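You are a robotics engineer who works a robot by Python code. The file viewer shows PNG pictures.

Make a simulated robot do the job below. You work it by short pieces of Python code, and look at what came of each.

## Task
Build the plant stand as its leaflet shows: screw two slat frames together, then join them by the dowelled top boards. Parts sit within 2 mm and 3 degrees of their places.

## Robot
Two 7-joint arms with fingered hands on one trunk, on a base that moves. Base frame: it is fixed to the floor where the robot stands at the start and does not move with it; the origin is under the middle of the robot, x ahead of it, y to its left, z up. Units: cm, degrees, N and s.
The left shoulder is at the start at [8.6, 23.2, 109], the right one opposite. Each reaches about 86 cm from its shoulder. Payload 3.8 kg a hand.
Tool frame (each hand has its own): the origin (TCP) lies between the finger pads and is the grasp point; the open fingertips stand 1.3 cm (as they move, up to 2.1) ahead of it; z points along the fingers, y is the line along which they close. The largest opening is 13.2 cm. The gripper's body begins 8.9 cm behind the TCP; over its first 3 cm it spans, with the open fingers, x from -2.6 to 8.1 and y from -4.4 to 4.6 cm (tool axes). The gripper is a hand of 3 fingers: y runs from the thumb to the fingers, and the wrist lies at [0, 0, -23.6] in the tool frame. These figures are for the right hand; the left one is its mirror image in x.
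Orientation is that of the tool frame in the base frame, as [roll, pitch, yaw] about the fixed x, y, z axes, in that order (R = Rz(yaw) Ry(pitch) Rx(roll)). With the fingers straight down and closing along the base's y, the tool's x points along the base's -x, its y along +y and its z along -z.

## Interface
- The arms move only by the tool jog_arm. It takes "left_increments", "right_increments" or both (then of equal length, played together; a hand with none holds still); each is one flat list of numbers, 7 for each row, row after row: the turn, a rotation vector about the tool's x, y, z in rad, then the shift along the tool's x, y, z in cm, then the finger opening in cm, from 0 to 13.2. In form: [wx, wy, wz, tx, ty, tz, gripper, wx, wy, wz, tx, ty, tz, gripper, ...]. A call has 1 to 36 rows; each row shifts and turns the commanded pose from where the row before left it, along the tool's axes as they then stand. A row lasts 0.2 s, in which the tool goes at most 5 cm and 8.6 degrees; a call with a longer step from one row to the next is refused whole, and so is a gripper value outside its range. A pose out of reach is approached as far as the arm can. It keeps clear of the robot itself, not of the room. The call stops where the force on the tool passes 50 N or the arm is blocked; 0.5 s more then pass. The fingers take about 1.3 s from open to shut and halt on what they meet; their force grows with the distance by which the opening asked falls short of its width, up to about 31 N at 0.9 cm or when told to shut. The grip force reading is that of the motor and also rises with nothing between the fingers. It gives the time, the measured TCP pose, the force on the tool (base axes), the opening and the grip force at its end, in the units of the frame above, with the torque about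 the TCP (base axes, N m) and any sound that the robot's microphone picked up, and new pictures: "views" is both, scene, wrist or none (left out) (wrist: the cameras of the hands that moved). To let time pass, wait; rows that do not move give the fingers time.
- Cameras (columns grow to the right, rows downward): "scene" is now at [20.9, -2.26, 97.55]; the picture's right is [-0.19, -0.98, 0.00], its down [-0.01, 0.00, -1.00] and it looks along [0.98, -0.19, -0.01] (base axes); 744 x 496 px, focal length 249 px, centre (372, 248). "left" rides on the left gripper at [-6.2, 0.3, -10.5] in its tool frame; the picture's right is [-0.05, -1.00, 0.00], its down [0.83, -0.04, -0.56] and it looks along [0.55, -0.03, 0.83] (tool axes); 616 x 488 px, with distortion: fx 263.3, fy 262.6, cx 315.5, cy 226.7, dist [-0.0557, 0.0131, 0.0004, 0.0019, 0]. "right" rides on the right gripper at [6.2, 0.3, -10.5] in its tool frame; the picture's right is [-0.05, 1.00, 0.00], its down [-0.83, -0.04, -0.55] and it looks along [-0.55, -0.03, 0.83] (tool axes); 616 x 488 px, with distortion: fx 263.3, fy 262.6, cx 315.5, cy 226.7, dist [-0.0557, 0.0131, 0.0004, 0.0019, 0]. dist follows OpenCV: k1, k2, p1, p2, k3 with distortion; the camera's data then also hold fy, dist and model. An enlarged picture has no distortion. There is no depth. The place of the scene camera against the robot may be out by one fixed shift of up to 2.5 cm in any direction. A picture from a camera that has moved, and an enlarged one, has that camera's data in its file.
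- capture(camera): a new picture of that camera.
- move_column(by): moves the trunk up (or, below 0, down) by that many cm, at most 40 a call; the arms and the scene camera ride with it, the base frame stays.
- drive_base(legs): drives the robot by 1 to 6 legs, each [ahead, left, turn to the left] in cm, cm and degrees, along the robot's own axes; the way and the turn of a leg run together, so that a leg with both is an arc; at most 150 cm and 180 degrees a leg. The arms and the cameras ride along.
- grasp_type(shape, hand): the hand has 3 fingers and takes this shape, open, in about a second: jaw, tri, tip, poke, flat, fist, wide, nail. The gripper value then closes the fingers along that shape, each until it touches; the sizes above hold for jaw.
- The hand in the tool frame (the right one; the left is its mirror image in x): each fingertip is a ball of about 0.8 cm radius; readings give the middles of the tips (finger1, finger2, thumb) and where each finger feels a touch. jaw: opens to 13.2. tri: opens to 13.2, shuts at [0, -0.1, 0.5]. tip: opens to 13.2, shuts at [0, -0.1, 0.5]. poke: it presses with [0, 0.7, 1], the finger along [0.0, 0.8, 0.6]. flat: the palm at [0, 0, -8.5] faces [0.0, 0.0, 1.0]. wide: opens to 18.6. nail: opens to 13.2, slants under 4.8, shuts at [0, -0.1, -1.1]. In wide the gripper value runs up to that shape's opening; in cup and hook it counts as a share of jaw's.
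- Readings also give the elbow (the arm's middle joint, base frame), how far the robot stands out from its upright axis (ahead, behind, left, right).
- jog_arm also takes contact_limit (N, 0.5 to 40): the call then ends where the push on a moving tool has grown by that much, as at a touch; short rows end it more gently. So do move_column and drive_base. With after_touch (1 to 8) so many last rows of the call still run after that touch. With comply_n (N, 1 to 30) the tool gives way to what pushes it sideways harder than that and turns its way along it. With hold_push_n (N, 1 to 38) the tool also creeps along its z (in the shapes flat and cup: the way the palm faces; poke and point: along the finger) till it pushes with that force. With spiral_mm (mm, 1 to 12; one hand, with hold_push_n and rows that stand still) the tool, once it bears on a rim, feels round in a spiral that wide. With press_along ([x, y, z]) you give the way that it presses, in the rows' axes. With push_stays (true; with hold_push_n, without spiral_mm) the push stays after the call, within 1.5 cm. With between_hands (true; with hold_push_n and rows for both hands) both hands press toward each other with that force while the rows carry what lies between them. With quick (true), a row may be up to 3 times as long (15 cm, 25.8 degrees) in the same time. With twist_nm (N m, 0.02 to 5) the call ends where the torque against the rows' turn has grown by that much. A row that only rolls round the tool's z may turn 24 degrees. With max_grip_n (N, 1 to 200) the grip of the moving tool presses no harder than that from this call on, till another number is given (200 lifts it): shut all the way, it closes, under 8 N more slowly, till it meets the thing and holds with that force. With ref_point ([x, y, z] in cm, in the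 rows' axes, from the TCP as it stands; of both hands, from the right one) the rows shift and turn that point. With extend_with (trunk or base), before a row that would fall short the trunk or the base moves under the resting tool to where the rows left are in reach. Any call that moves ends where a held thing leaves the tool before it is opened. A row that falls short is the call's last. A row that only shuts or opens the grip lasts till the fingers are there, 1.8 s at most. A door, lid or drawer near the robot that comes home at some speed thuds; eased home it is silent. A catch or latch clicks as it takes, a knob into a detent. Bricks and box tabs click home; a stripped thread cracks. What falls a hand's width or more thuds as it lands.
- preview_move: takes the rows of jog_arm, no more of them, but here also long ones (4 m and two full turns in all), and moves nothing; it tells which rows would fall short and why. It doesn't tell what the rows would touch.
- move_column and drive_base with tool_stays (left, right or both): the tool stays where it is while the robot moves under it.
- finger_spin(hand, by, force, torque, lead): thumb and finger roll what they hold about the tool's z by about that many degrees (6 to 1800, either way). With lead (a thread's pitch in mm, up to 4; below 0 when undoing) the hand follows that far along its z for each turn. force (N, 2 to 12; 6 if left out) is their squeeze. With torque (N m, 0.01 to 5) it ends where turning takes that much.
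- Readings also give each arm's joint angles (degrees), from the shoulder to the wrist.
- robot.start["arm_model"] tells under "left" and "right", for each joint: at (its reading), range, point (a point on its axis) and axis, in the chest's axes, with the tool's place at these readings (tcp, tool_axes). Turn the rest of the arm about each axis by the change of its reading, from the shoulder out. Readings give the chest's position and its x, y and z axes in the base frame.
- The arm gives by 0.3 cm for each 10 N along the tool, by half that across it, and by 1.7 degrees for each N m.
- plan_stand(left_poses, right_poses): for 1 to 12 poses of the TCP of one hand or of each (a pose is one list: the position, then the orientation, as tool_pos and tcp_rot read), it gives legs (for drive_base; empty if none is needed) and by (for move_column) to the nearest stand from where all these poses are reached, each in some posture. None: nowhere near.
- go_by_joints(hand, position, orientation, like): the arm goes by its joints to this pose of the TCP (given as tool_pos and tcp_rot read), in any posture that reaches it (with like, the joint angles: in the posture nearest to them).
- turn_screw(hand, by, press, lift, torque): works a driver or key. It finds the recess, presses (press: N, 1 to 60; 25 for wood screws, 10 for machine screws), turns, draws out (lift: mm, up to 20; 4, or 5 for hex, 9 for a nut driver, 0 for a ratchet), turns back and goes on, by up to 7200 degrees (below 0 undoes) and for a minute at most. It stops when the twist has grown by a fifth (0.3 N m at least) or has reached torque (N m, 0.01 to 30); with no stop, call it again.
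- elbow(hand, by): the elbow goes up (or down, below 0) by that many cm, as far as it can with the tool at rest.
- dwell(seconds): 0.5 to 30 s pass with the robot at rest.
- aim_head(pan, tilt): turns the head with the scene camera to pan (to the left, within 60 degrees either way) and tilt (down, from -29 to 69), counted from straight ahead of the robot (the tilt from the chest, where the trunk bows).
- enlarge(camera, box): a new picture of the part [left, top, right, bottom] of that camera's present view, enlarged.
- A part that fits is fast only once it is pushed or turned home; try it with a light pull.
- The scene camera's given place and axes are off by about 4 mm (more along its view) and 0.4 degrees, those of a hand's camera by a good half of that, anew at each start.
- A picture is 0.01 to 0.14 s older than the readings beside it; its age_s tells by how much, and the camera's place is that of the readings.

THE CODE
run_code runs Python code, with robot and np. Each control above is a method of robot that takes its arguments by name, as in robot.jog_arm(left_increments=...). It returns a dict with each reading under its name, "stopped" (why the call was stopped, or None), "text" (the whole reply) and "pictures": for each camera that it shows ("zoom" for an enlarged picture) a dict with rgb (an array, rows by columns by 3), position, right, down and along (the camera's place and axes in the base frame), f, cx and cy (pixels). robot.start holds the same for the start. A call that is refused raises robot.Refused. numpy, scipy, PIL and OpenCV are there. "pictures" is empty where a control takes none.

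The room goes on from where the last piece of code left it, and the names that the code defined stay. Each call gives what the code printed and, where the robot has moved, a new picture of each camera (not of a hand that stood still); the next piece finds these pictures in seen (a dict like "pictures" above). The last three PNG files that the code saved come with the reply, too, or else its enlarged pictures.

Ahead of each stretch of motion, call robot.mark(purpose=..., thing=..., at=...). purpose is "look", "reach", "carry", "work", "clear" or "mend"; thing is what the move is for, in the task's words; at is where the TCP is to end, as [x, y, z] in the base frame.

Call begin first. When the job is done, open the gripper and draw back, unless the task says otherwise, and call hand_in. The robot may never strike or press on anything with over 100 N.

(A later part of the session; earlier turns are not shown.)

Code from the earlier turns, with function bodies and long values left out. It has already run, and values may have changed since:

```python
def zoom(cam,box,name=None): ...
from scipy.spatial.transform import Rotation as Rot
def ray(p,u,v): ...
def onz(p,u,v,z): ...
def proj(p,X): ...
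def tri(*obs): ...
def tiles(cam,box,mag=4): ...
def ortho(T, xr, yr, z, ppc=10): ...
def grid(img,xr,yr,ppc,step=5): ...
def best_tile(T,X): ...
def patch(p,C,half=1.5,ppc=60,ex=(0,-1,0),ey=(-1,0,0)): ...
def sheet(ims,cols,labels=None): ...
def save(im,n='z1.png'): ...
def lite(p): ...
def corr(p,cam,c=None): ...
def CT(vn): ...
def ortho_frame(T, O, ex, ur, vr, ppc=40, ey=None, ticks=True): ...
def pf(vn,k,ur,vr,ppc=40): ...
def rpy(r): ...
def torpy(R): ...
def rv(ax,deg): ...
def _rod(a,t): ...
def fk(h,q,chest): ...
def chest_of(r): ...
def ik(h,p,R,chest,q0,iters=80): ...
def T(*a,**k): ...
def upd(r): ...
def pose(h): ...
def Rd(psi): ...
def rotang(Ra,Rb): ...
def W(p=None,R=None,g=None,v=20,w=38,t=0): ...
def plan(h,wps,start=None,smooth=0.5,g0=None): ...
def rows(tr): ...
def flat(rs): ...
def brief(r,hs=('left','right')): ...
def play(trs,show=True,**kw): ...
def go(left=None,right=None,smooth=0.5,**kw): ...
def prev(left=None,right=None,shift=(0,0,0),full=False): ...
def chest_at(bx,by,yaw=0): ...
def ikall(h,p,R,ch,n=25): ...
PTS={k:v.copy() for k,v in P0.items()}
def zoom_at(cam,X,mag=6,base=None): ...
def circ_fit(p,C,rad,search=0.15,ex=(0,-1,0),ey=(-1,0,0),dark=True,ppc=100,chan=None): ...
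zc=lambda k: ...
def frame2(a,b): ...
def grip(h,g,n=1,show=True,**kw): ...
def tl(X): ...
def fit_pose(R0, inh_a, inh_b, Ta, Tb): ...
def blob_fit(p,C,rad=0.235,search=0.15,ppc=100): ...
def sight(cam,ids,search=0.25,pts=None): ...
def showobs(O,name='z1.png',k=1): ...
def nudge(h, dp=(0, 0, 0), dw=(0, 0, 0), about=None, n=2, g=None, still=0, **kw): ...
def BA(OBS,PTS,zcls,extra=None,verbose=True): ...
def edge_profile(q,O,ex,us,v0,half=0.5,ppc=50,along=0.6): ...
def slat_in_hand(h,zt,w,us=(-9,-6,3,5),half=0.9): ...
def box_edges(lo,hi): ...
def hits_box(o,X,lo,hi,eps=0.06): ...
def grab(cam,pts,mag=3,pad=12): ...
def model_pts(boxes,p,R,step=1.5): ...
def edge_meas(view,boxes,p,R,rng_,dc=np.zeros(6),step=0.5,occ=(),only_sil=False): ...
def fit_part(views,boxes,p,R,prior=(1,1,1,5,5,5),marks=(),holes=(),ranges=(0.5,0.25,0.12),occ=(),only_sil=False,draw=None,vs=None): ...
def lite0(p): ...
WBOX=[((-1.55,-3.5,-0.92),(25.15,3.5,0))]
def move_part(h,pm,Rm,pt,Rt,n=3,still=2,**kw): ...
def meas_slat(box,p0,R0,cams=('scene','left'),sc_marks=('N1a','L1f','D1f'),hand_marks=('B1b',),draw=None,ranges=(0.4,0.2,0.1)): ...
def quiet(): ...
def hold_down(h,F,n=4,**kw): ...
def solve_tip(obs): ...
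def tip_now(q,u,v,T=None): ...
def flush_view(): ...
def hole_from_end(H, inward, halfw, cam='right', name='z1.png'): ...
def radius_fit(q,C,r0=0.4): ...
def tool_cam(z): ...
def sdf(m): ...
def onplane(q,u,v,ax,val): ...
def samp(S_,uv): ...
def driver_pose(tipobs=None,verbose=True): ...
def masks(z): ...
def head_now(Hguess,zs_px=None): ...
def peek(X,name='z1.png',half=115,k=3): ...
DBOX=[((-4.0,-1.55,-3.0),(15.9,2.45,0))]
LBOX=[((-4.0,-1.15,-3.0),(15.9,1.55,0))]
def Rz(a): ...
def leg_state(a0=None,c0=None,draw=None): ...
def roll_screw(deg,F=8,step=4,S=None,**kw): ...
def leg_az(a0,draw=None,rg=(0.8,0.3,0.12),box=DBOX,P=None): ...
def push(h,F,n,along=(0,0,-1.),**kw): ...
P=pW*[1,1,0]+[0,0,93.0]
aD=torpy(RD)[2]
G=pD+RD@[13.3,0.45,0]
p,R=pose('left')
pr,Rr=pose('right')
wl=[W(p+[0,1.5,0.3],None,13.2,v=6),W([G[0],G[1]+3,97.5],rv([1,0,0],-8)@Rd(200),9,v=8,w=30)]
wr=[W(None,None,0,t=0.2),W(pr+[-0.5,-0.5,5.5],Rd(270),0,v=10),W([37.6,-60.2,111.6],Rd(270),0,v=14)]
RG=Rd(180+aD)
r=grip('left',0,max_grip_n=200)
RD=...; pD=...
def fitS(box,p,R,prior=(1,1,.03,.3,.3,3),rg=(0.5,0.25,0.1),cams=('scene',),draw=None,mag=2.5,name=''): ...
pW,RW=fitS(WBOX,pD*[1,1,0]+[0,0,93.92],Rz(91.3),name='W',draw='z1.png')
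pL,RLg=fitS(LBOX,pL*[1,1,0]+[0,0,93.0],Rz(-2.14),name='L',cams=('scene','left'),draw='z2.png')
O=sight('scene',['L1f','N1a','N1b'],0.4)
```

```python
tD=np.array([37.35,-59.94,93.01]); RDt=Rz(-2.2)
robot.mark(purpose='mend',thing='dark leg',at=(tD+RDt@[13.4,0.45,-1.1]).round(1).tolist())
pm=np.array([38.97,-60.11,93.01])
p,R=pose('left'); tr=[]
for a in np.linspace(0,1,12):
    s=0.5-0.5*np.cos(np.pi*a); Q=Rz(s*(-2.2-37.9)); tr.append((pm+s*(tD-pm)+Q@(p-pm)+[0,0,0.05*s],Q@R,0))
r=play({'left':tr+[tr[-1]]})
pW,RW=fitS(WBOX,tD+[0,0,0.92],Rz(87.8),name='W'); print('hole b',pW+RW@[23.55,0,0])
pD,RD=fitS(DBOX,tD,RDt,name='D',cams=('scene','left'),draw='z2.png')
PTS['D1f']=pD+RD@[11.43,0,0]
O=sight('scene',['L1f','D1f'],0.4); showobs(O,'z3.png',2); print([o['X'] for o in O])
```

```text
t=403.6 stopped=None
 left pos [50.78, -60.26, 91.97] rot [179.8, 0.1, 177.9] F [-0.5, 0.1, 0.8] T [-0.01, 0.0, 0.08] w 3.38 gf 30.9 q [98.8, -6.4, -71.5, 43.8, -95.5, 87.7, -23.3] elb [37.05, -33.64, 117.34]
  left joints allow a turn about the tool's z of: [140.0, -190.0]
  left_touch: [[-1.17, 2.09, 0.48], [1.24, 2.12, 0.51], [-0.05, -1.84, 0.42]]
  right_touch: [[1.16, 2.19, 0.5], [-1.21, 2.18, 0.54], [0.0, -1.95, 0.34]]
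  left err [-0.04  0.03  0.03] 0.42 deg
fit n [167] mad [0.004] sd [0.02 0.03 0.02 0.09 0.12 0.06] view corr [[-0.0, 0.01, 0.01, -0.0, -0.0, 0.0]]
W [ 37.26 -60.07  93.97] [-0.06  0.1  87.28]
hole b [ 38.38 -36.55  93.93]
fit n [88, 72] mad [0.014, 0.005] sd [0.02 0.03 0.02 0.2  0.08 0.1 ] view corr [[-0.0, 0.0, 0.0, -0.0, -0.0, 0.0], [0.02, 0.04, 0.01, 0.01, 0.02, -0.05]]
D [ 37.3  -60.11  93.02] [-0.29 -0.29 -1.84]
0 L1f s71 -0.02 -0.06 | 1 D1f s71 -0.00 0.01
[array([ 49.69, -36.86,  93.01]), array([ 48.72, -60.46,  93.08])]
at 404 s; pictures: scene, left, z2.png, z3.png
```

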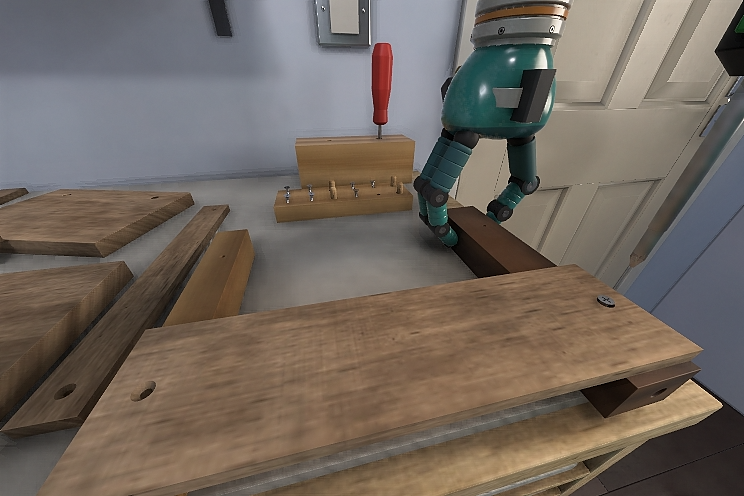

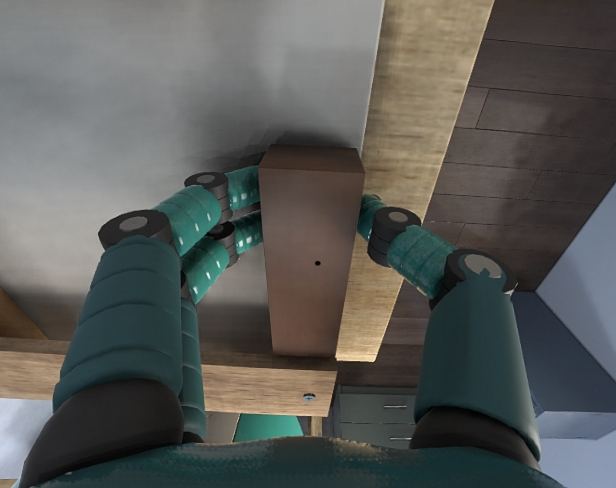

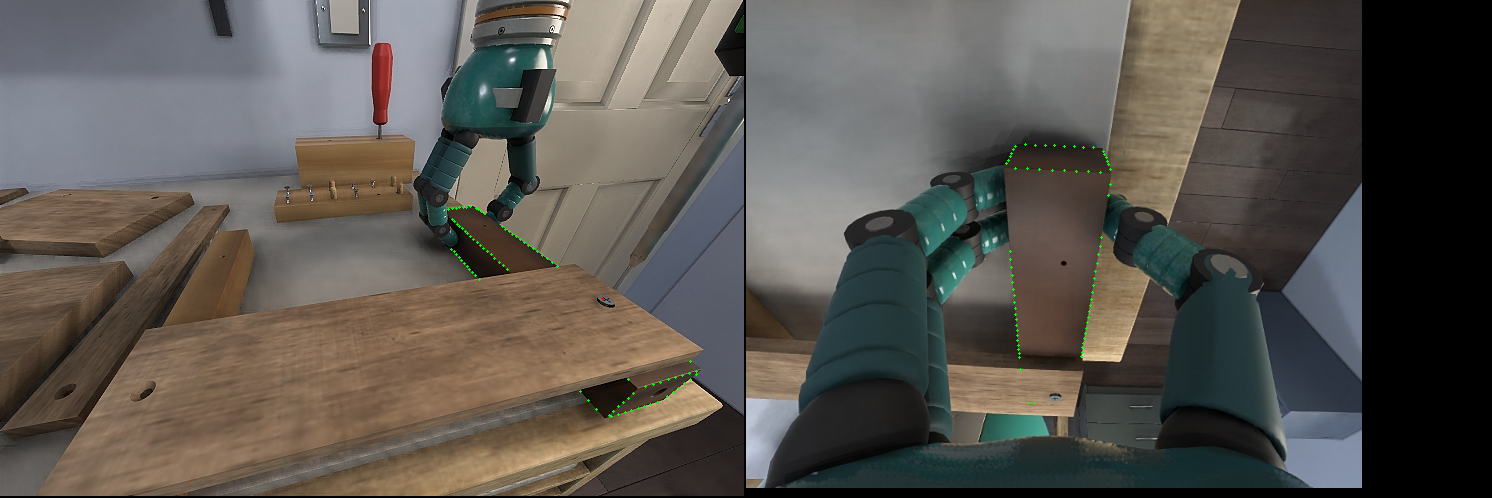

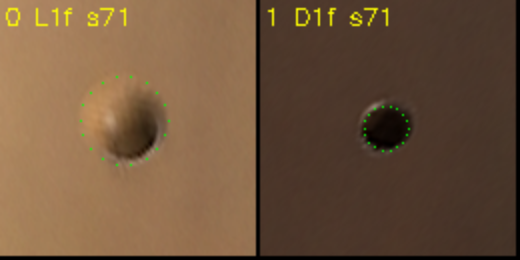

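```python
r=move_part('left',np.array([37.28,-60.09,93.01]),Rz(-1.84),np.array([37.43,-59.96,92.93]),Rz(-2.31),n=2,still=1)
def square_check(pW,RW,pD,RD,box=DBOX,sb=WBOX,cam='left'):
    pW,RW=fitS(sb,pW,RW,name='slat',rg=(0.3,0.15,0.08))
    pD,RD=fitS(box,pD,RD,name='leg',rg=(0.3,0.15,0.08))
    V=grab(cam,np.vstack([model_pts(box,pD,RD),model_pts(sb,pW,RW)]),2)
    a=fit_part([V],sb,pW,RW,prior=(1,1,.01,.05,.05,3),ranges=(0.4,0.2,0.1),vs=[1e-4]*6); b=fit_part([V],box,pD,RD,prior=(1,1,.01,.05,.05,3),ranges=(0.4,0.2,0.1),vs=[1e-4]*6)
    print('scene rel %.2f | hand slat %.2f leg %.2f rel %.2f'%(torpy(RW)[2]-torpy(RD)[2],torpy(a[1])[2],torpy(b[1])[2],torpy(a[1])[2]-torpy(b[1])[2]))
    return pW,RW,pD,RD
pW,RW,pD,RD=square_check(np.array([37.43,-59.96,93.94]),Rz(87.7),np.array([37.43,-59.96,93.0]),Rz(-2.3)); print('hole b',pW+RW@[23.55,0,0])
PTS['D1f']=pD+RD@[11.43,0,0]
O=sight('scene',['L1f','D1f'],0.4); print([o['X'] for o in O]); quiet()
```

```text
t=404.4 stopped=None
 left pos [50.98, -60.1, 91.99] rot [-179.8, 0.0, 177.5] F [0.2, -0.2, -0.6] T [0.04, -0.02, 0.04] w 3.38 gf 31.3 q [98.5, -6.0, -71.4, 44.2, -95.5, 87.4, -23.8] elb [37.31, -33.35, 116.79]
  left joints allow a turn about the tool's z of: [140.0, -200.0]
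  left_touch: [[-1.22, 2.07, 0.49], [1.19, 2.15, 0.45], [-0.04, -1.97, 0.37]]
  right_touch: [[1.04, 2.16, 0.49], [-1.24, 2.17, 0.56], [-0.03, -1.98, 0.3]]
  left err [0.05 0.14 0.1 ] 0.42 deg
fit n [165] mad [0.004] sd [0.02 0.03 0.02 0.09 0.12 0.06] view corr [[0.0, 0.01, 0.01, -0.0, -0.0, 0.0]]
slat [ 37.41 -59.9   93.99] [ 0.01  0.12 87.6 ]
fit n [89] mad [0.012] sd [0.02 0.04 0.02 0.22 0.11 0.14] view corr [[-0.0, 0.0, 0.0, -0.0, -0.0, 0.0]]
leg [ 37.45 -59.97  93.  ] [-0.46 -0.24 -2.11]
fit n [81] mad [0.009] sd [0.03 0.01 0.01 0.05 0.05 0.13] view corr [[0.0, 0.0, -0.0, -0.0, -0.0, -0.0]]
fit n [77] mad [0.011] sd [0.01 0.01 0.01 0.05 0.05 0.07] view corr [[0.0, 0.0, -0.0, -0.0, -0.0, -0.0]]
scene rel 89.71 | hand slat 87.77 leg -2.37 rel 90.14
hole b [ 38.39 -36.37  93.94]
[array([ 49.71, -36.85,  93.01]), array([ 48.87, -60.39,  93.05])]
at 405 s; pictures: scene, q.png
```

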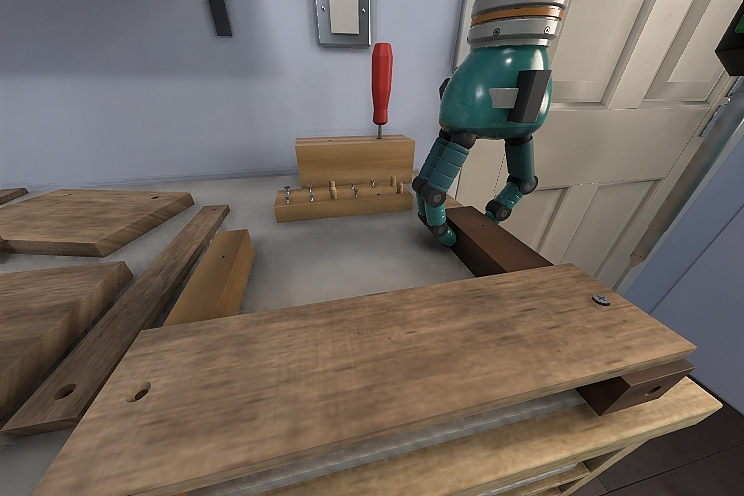

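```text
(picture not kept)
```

```python
robot.mark(purpose='work',thing='screw',at=[37.45,-59.95,109.1])
p,R=pose('right'); tip,ax=driver_pose(); print('tip world',p+R@tip,R@ax)
S=np.array([37.43,-59.95,94.13])
# stand the driver's own axis upright, tip 0.5 over the head
def upright(ax,psi):
    R=Rd(psi); a=R@ax; w=np.cross(a,[0,0,-1.]); return Rot.from_rotvec(w/np.linalg.norm(w)*np.arcsin(np.linalg.norm(w))).as_matrix()@R
Rt=upright(ax,270)
r=go(right=[W(S+[0,0,0.5]-Rt@tip,Rt,0,v=3,w=10)],smooth=0.3)
q=peek(S+[0,0,0.3],half=160,k=2); zl=zoom_at('left',S+[0,0,0.3]); save(zl['rgb'],'z2.png')
```

```text
driver shift [-0.02  0.16 -0.51 -0.44  2.9   0.77] tip [ 0.56 -0.06 15.14] axis deg [ 3.15 -0.36] rms 0.95
tip world [ 37.62 -60.93  96.17] [-0.   -0.05 -1.  ]
t=405.9 stopped=None
 right pos [37.56, -60.11, 109.84] rot [179.8, 3.0, -89.8] F [0.5, 0.2, -2.7] T [0.02, 0.0, -0.02] w 3.74 gf 30.8 q [89.3, 75.7, -50.5, 130.5, -65.5, 97.7, 79.0] elb [29.3, -89.33, 126.59]
  right joints allow a turn about the tool's z of: [100.0, -250.0]
  left_touch: [[-1.27, 2.12, 0.54], [1.24, 2.13, 0.51], [-0.05, -1.95, 0.51]]
  right_touch: [[1.15, 2.21, 0.46], [-1.15, 2.16, 0.62], [0.01, -2.03, 0.3]]
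  right err [0.09 0.11 0.07] 0.30 deg
at 406 s; pictures: scene, right, z1.png, z2.png
```

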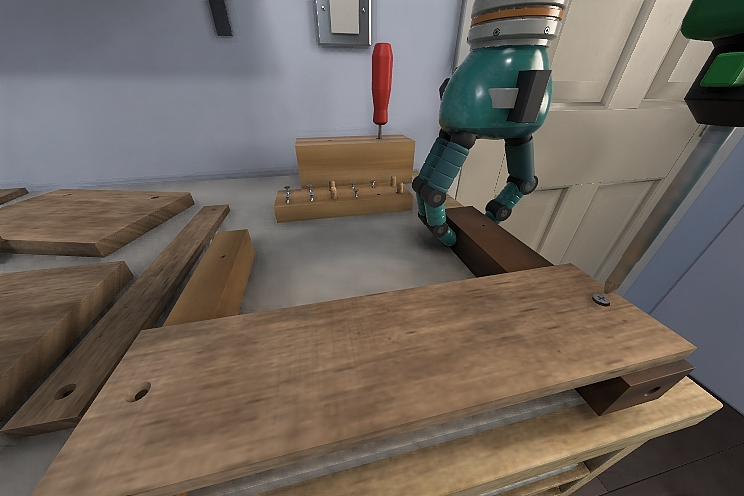

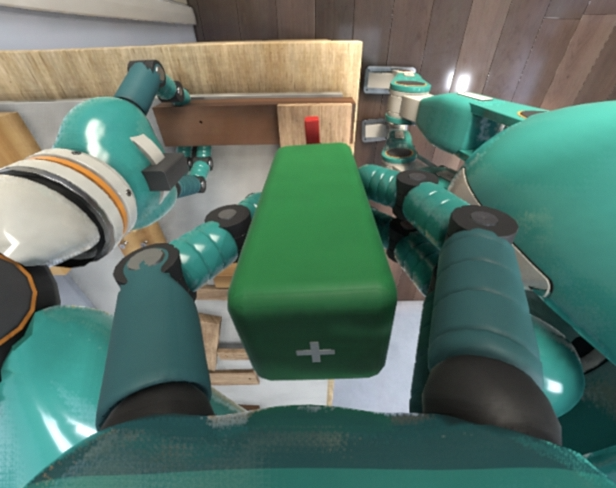

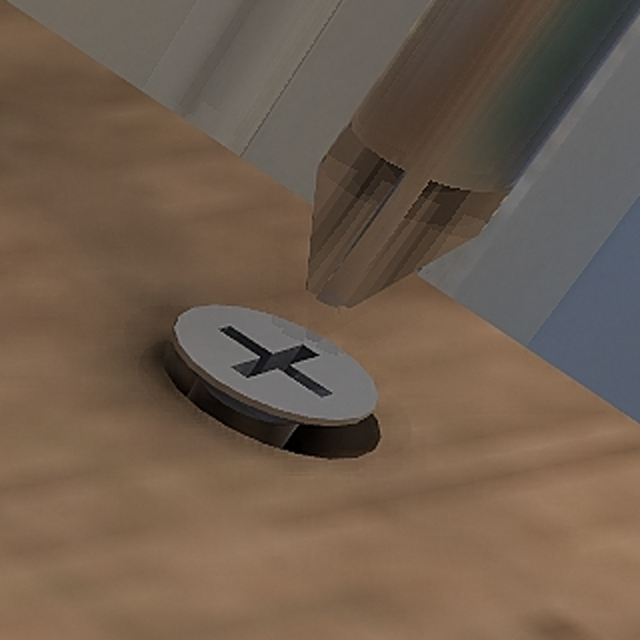

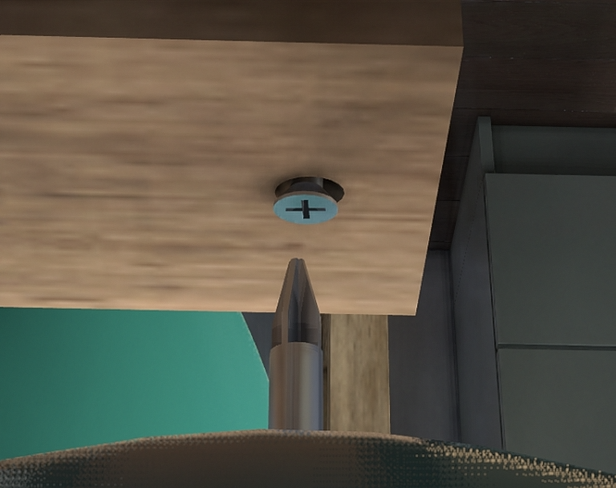

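```python
b=corr(zl,'left')
T_=tri((q,331,297),(b,296,260)); S_=tri((q,275,362),(b,305,209)); print(T_,S_)
p,R=pose('right'); TIP=R.T@(T_[0]-p); d=S_[0]-T_[0]; print(TIP,d)
r=nudge('right',(d[0],d[1],-0.3),n=2,show=False)
r=nudge('right',(0,0,-0.7),n=4,contact_limit=3)
q=peek(S+[0,0,0.3],half=160,k=2); zl=zoom_at('left',S+[0,0,0.3]); save(zl['rgb'],'z2.png')
```

```text
(array([ 37.39, -59.8 ,  94.64]), [0.014, 0.014]) (array([ 37.47, -59.9 ,  94.13]), [0.009, 0.009])
[ 0.49  0.11 15.19] [ 0.07 -0.09 -0.51]
t=408.0 stopped=stopped in row 4 (right hand): the force on the tool changed by as much as was asked; the commanded pose now lies on the row's line, as far along as the tool got
 right pos [37.57, -60.2, 109.2] rot [179.8, 3.0, -89.8] F [-0.6, 0.1, -1.9] T [-0.01, -0.01, -0.04] w 3.74 gf 31.4 q [88.4, 75.9, -50.7, 130.9, -66.3, 97.2, 78.8] elb [29.19, -89.42, 126.61]
  right joints allow a turn about the tool's z of: [100.0, -250.0]
  stopped in row 4 (right hand): the force on the tool changed by as much as was asked; the commanded pose now lies on the row's line, as far along as the tool got
  left_touch: [[-1.24, 2.13, 0.47], [1.2, 2.1, 0.4], [0.04, -1.84, 0.39]]
  right_touch: [[1.14, 2.21, 0.46], [-1.21, 2.21, 0.6], [-0.11, -1.94, 0.4]]
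  right err [0.1  0.16 0.34] 0.00 deg
at 409 s; pictures: scene, right, z1.png, z2.png
```

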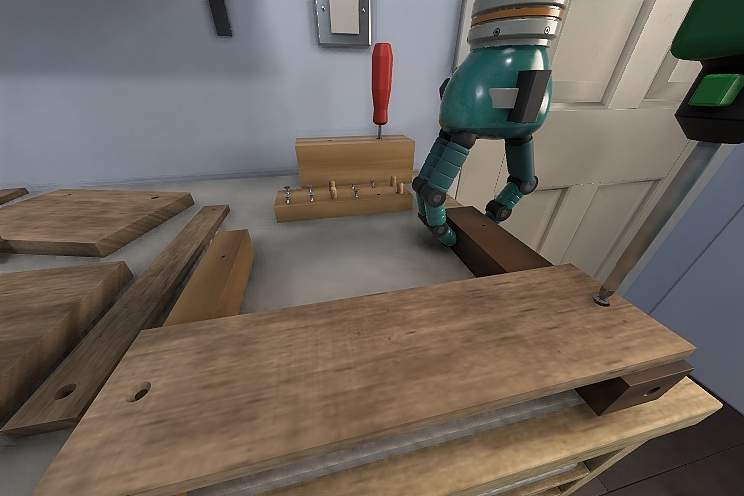

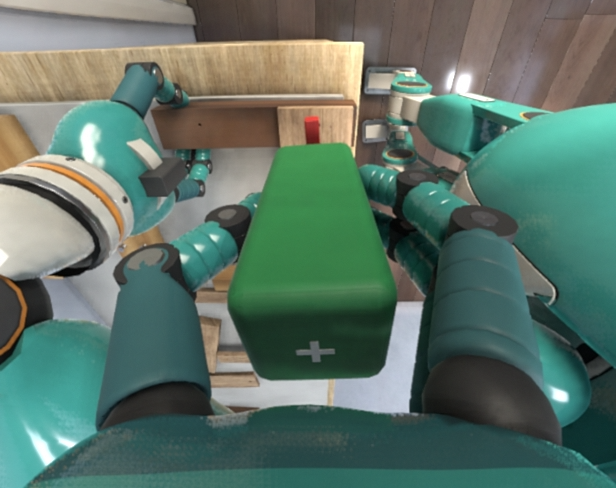

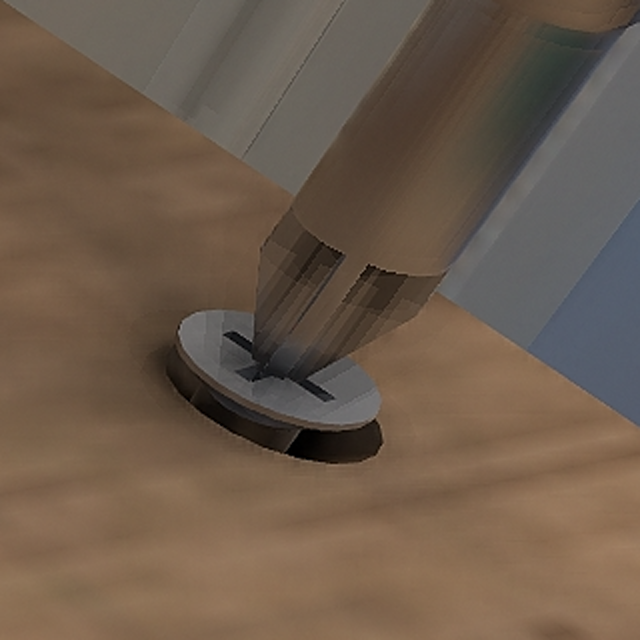

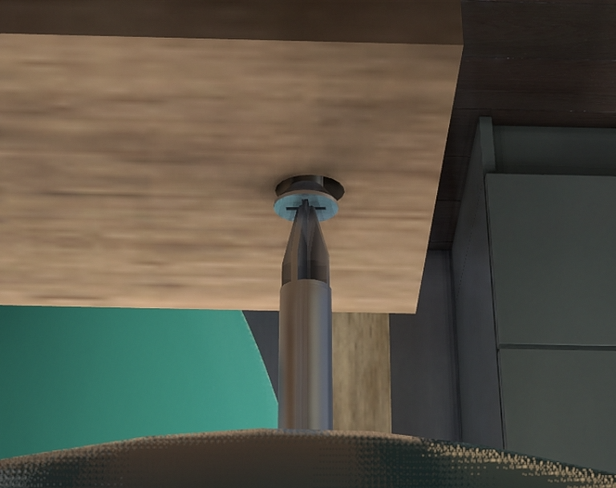

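```python
r=push('right',20,8); brief(r)
q=peek(S+[0,0,0.1],half=160,k=2)
```

```text
t=410.9 stopped=None
 left pos [50.95, -60.09, 91.94] rot [-179.9, 0.1, 177.4] F [2.2, -1.0, 0.4] T [0.05, -0.03, 0.02] w 3.40 gf 31.0 q [98.5, -6.1, -71.5, 43.9, -95.5, 87.4, -24.0] elb [37.4, -33.43, 117.03]
 right pos [37.66, -60.16, 108.65] rot [180.0, 3.2, -89.5] F [-0.1, 1.0, 13.1] T [-0.04, 0.04, 0.21] w 3.78 gf 31.3 q [87.6, 75.8, -50.8, 131.3, -67.2, 96.6, 78.3] elb [29.04, -89.73, 126.09]
  right joints allow a turn about the tool's z of: [100.0, -250.0]
  left_touch: [[-1.19, 2.11, 0.51], [1.21, 2.06, 0.54], [0.01, -1.86, 0.41]]
  right_touch: [[1.1, 2.21, 0.47], [-1.22, 2.14, 0.51], [0.03, -2.02, 0.29]]
at 411 s; pictures: scene, right, z1.png
```

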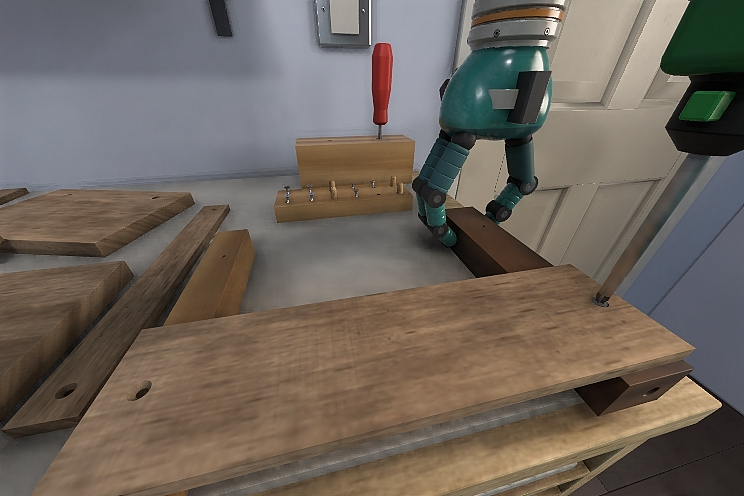

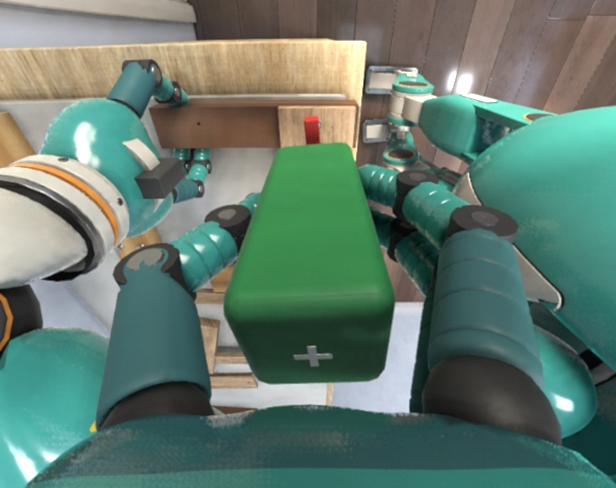

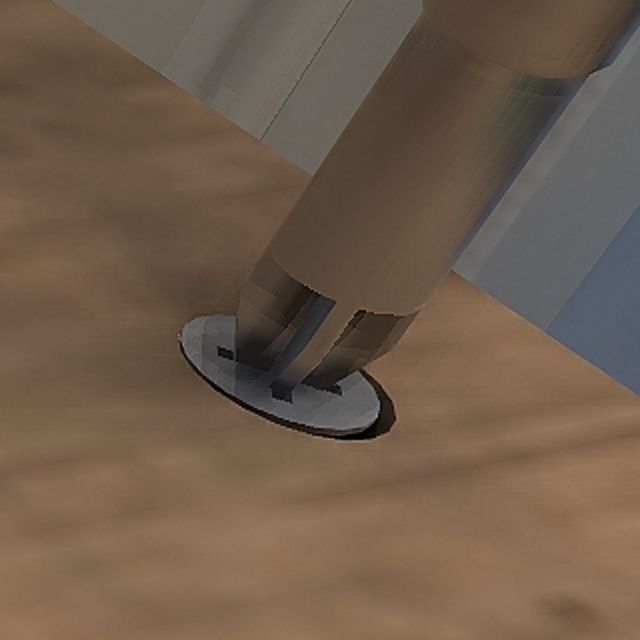

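```python
for i in range(2):
    r=push('right',22,3); print(r['time_s'],r['right_tool_pos'],r['right_force'],r['right_wrist_torque'],r['left_force'],r['left_wrist_torque'],[l for l in r['text'].split('\n') if 'heard' in l])
    q=peek(S+[0,0,0.1],half=160,k=2,name='z%d.png'%(i+1))
```

```text
412.6 [37.62, -60.15, 108.64] [-0.2, 0.0, 19.4] [-0.01, -0.01, 0.56] [0.6, -1.9, 0.4] [0.06, 0.02, -0.05] []
413.7 [37.6, -60.18, 108.59] [-0.3, -1.1, 18.2] [-0.02, -0.08, 0.45] [0.1, -3.3, 1.0] [0.05, 0.02, -0.01] []
at 414 s; pictures: scene, z1.png, z2.png
```

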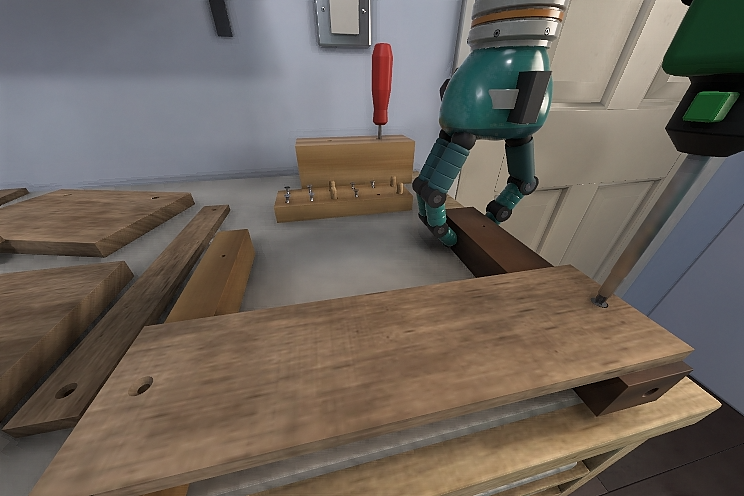

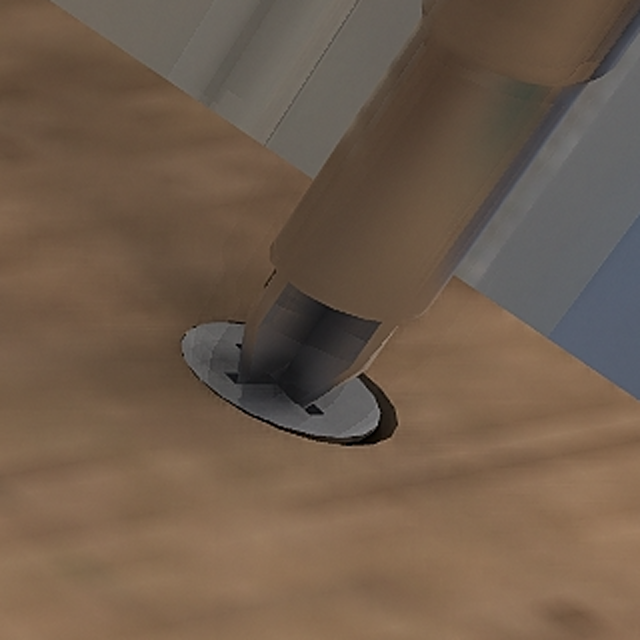

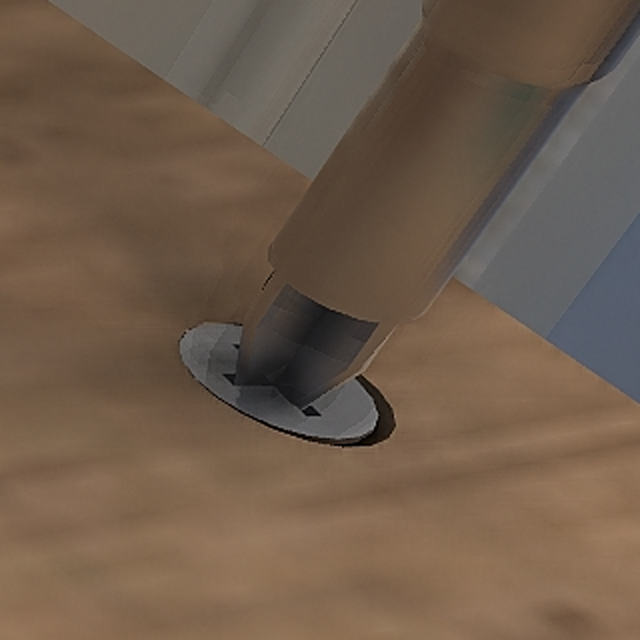

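```python
p,R=pose('right')
r=go(right=[W(p+[0,0,2.6],R,0,v=5)],smooth=0.2)
pW,RW,pD,RD=square_check(pW,Rz(87.0),pD,RD); print('hole b',pW+RW@[23.55,0,0])
PTS['D1f']=pD+RD@[11.43,0,0]
O=sight('scene',['L1f','D1f'],0.4); print([o['X'] for o in O])
q=peek(S,half=160,k=2); zl=zoom_at('left',S); save(zl['rgb'],'z2.png')
tip,ax=driver_pose()
```

```text
t=415.9 stopped=None
 right pos [37.6, -60.28, 110.38] rot [179.6, 3.2, -90.0] F [-0.1, -0.4, -2.9] T [0.0, -0.01, -0.01] w 3.81 gf 30.6 q [89.4, 76.0, -49.7, 129.9, -64.8, 98.3, 78.6] elb [28.88, -89.65, 126.85]
  right joints allow a turn about the tool's z of: [100.0, -250.0]
  left_touch: [[-1.12, 2.07, 0.45], [1.27, 2.02, 0.47], [0.01, -1.89, 0.37]]
  right_touch: [[1.15, 2.16, 0.42], [-1.2, 2.34, 0.59], [-0.07, -2.0, 0.33]]
  right err [ 0.   -0.1  -0.81] 0.97 deg
fit n [172] mad [0.005] sd [0.02 0.03 0.02 0.08 0.12 0.06] view corr [[0.0, -0.0, -0.0, -0.0, 0.0, -0.0]]
slat [ 37.45 -59.82  93.97] [-0.36  0.   87.12]
fit n [90] mad [0.008] sd [0.02 0.04 0.02 0.21 0.1  0.13] view corr [[0.0, -0.0, -0.0, -0.0, 0.0, -0.0]]
leg [ 37.5 -59.9  93. ] [-0.15 -0.63 -2.61]
fit n [80] mad [0.01] sd [0.03 0.01 0.01 0.05 0.05 0.13] view corr [[0.0, 0.0, -0.0, -0.0, -0.0, -0.0]]
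fit n [79] mad [0.008] sd [0.01 0.01 0.01 0.05 0.05 0.07] view corr [[0.0, 0.0, -0.0, 0.0, -0.0, -0.0]]
scene rel 89.73 | hand slat 87.18 leg -2.83 rel 90.01
hole b [ 38.64 -36.3   93.97]
[array([ 49.79, -36.84,  93.01]), array([ 48.91, -60.41,  93.13])]
driver shift [ 0.07  0.18 -0.66 -1.52  2.24 -2.49] tip [ 0.46  0.25 14.99] axis deg [2.47 0.64] rms 0.88
at 416 s; pictures: scene, right, z1.png, z2.png
```

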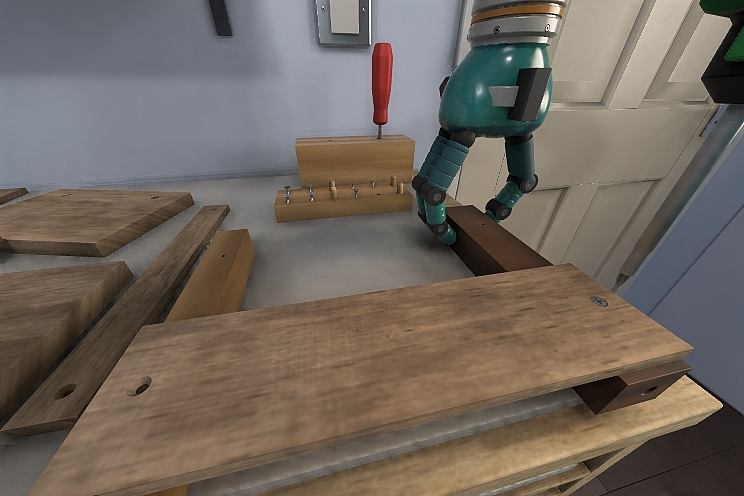

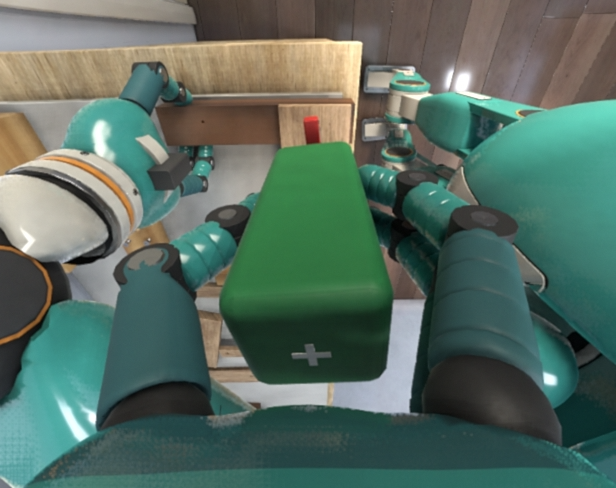

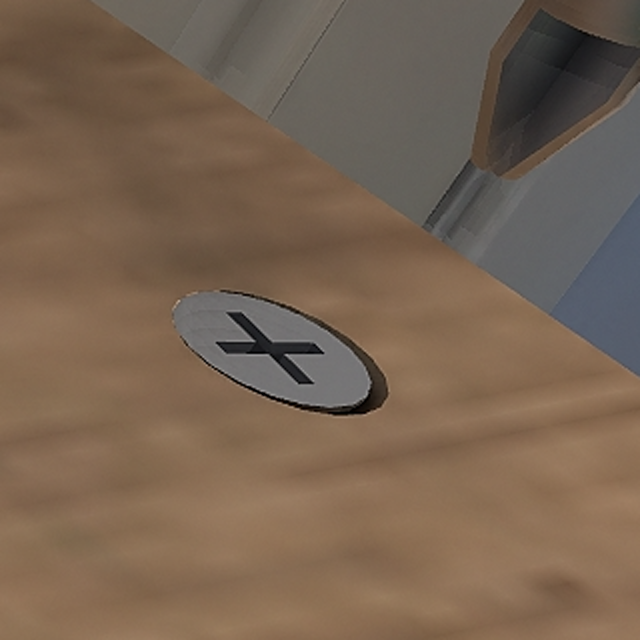

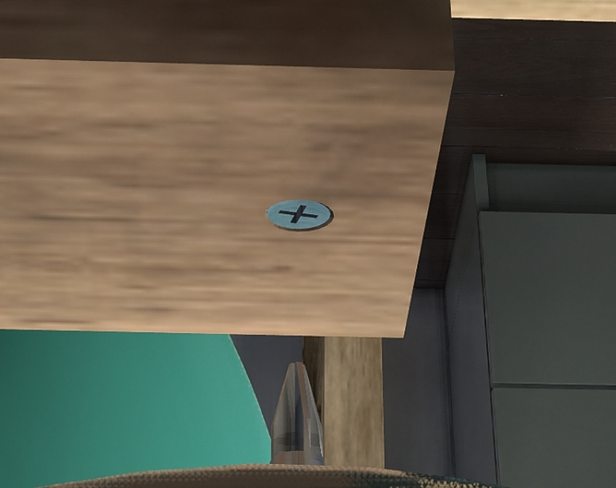

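```python
SC={k[1:]:np.array(v,float) for k,v in PTS.items() if k[0]=='S'}
L1f=np.array([49.79,-36.84,93.0]); aL=-2.2; GL=L1f+Rz(aL)@[1.9,0.2,0]
robot.mark(purpose='reach',thing='light leg',at=[float(GL[0]),float(GL[1]),92.3])
p,R=pose('left'); pr,Rr=pose('right'); RG=Rd(180+aL)
Rt=upright(ax,270); S=SC['f3']
wl=[W(p+[0,0,-0.1],None,0,t=0.2),W(None,None,5.4,t=0.7),W(p+[0,0.3,4.0],RG,5.4,v=12),W([GL[0],GL[1]-1.0,96.0],RG,4.6,v=22),W([GL[0],GL[1],94.8],RG,4.4,v=8),W([GL[0],GL[1],92.3],RG,4.4,v=6)]
wr=[W(None,None,0,t=1.7),W([48,-58,111.0],Rt,0,v=18),W(S+[0,0,2.0]-Rt@tip,Rt,0,v=18),W(S+[0,0,0.8]-Rt@tip,Rt,0,v=5)]
prev(left=wl,right=wr)
r=go(left=wl,right=wr,smooth=0.4)
q=peek(S+[0,0,0.4],half=80,k=4); zr=zoom('right',[262,70,365,151],'z2.png')
```

```text
right hand would fall short: row 2, 3, 4 (row 2: the arm would meet the other arm; short by 8.2 cm and 1.0 degrees; another posture of the arm reaches the last pose; with extend_with the robot looks for a place from which the rows are in reach)
left fingertips at the last pose, as now bent (base frame): [[52.9, -34.1, 91.6], [50.5, -34.0, 91.6], [51.5, -39.2, 91.7]]
right fingertips at the last pose, as now bent (base frame): [[59.3, -51.7, 108.1], [59.2, -49.3, 108.1], [64.5, -50.5, 108.4]]
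t=421.1 stopped=None
 left pos [51.75, -36.72, 92.12] rot [179.9, 0.1, 178.0] F [-0.3, -0.2, 0.1] T [0.0, 0.01, 0.02] w 4.37 gf 0.0 q [85.0, 36.7, -71.0, 94.1, -95.6, 89.1, -18.2] elb [40.37, -8.81, 116.61]
 right pos [62.05, -50.42, 108.69] rot [-179.2, 2.3, -89.9] F [0.0, 0.7, -2.9] T [0.01, -0.01, -0.02] w 3.81 gf 31.0 q [101.0, 39.2, -66.6, 66.2, -83.8, 99.5, 49.7] elb [40.88, -71.51, 125.93]
  left joints allow a turn about the tool's z of: [150.0, -200.0]
  right joints allow a turn about the tool's z of: [120.0, -220.0]
  right_touch: [[1.05, 2.18, 0.49], [-1.24, 2.36, 0.63], [0.03, -1.99, 0.25]]
  left err [ 0.05 -0.01 -0.18] 0.25 deg
  right err [ 0.07  0.14 -0.13] 0.25 deg
at 421 s; pictures: scene, right, left, z1.png, z2.png
```

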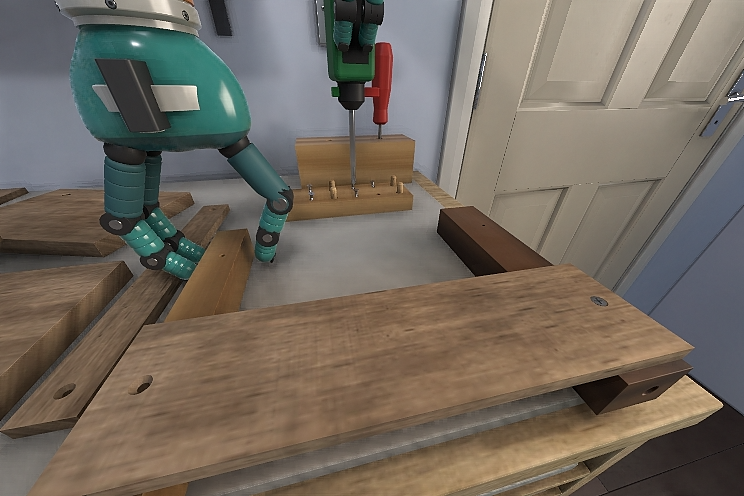

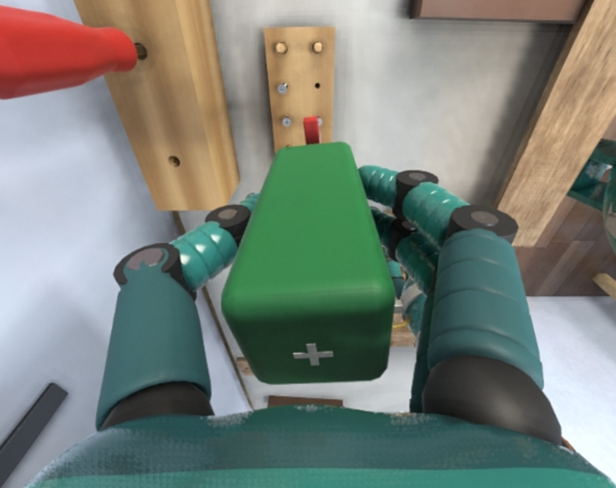

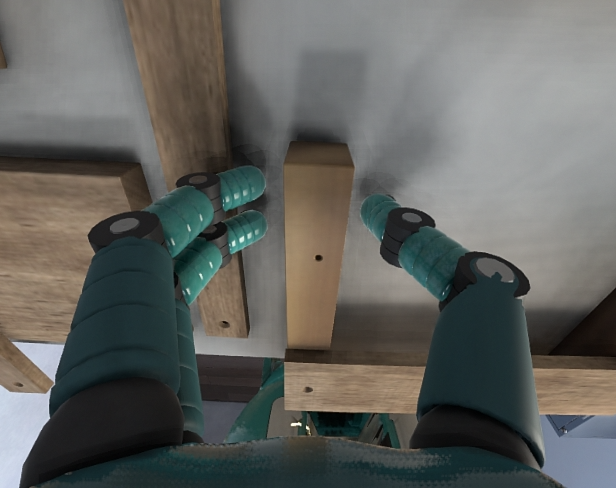

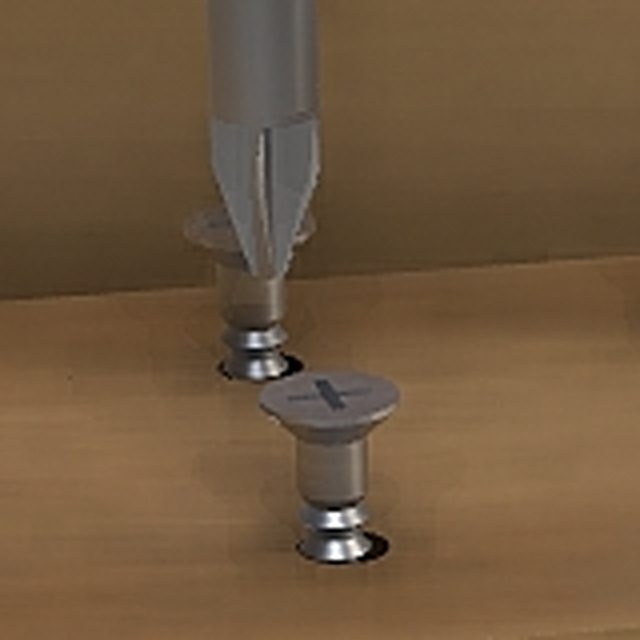

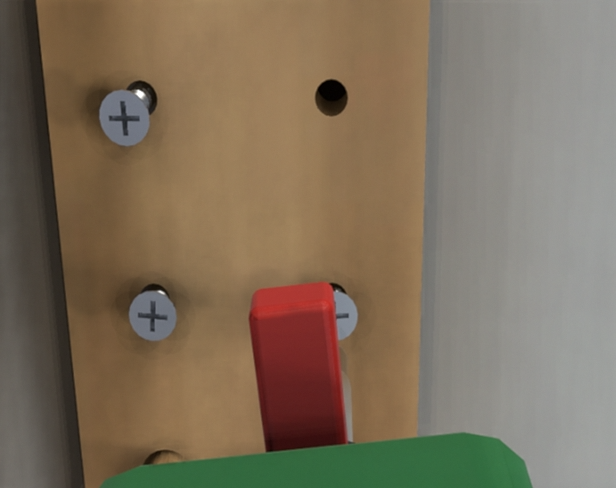

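```python
def onx(q,u,v,x): o,d=ray(q,u,v); return o+d*(x-o[0])/d[0]
H=tri((q,330,395),(corr(zr,'right'),334,315)); print('head',H)
Tp=onx(q,270,274,H[0][0]+0.03); d=H[0]-Tp; print(Tp,d)
p,R=pose('right'); print(R.T@(Tp-p))
robot.mark(purpose='reach',thing='screw',at=(p+d).round(1).tolist())
pl,Rl=pose('left')
r=play({'right':[(p,R,0),(p+[d[0],d[1],-0.2],R,0),(p+[d[0],d[1],-0.35],R,0)],'left':[(pl,Rl,4.4),(pl,Rl,3.2),(pl,Rl,0)]},show=False)
r=nudge('right',(0,0,-0.8),n=4,contact_limit=3); brief(r,('left',))
q=peek(S+[0,0,0.2],half=80,k=4); zr=zoom('right',[262,70,365,151],'z2.png')
```

```text
head (array([ 61.9 , -50.39,  93.03]), [0.01, 0.01])
[ 61.93 -50.1   93.72] [-0.03 -0.29 -0.69]
[ 0.28  0.33 14.96]
t=423.4 stopped=stopped in row 4 (right hand): the force on the tool changed by as much as was asked; the commanded pose now lies on the row's line, as far along as the tool got
 right pos [62.03, -50.75, 107.84] rot [-179.2, 2.3, -90.0] F [-0.8, 0.5, -1.4] T [0.01, 0.0, -0.02] w 3.81 gf 30.7 q [100.1, 39.9, -66.7, 67.6, -84.0, 98.9, 50.1] elb [40.79, -72.12, 125.66]
  right joints allow a turn about the tool's z of: [120.0, -220.0]
  stopped in row 4 (right hand): the force on the tool changed by as much as was asked; the commanded pose now lies on the row's line, as far along as the tool got
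  left_touch: [[-1.18, 1.4, 0.44], [1.08, 1.4, 0.46], [0.0, -1.22, 0.31]]
  right_touch: [[1.05, 2.2, 0.52], [-1.22, 2.31, 0.59], [-0.06, -2.02, 0.29]]
  right err [0.11 0.05 0.31] 0.00 deg
t=423.4 stopped=stopped in row 4 (right hand): the force on the tool changed by as much as was asked; the commanded pose now lies on the row's line, as far along as the tool got
 left pos [51.75, -36.72, 92.09] rot [179.9, 0.1, 177.9] F [-0.2, -0.4, -0.4] T [0.0, 0.01, 0.0] w 2.31 gf 31.3 q [85.0, 36.7, -71.1, 94.0, -95.6, 89.2, -18.2] elb [40.37, -8.81, 116.61]
  right joints allow a turn about the tool's z of: [120.0, -220.0]
  stopped in row 4 (right hand): the force on the tool changed by as much as was asked; the commanded pose now lies on the row's line, as far along as the tool got
  left_touch: [[-1.18, 1.4, 0.44], [1.08, 1.4, 0.46], [0.0, -1.22, 0.31]]
  right_touch: [[1.05, 2.2, 0.52], [-1.22, 2.31, 0.59], [-0.06, -2.02, 0.29]]
at 423 s; pictures: scene, right, left, z1.png, z2.png
```

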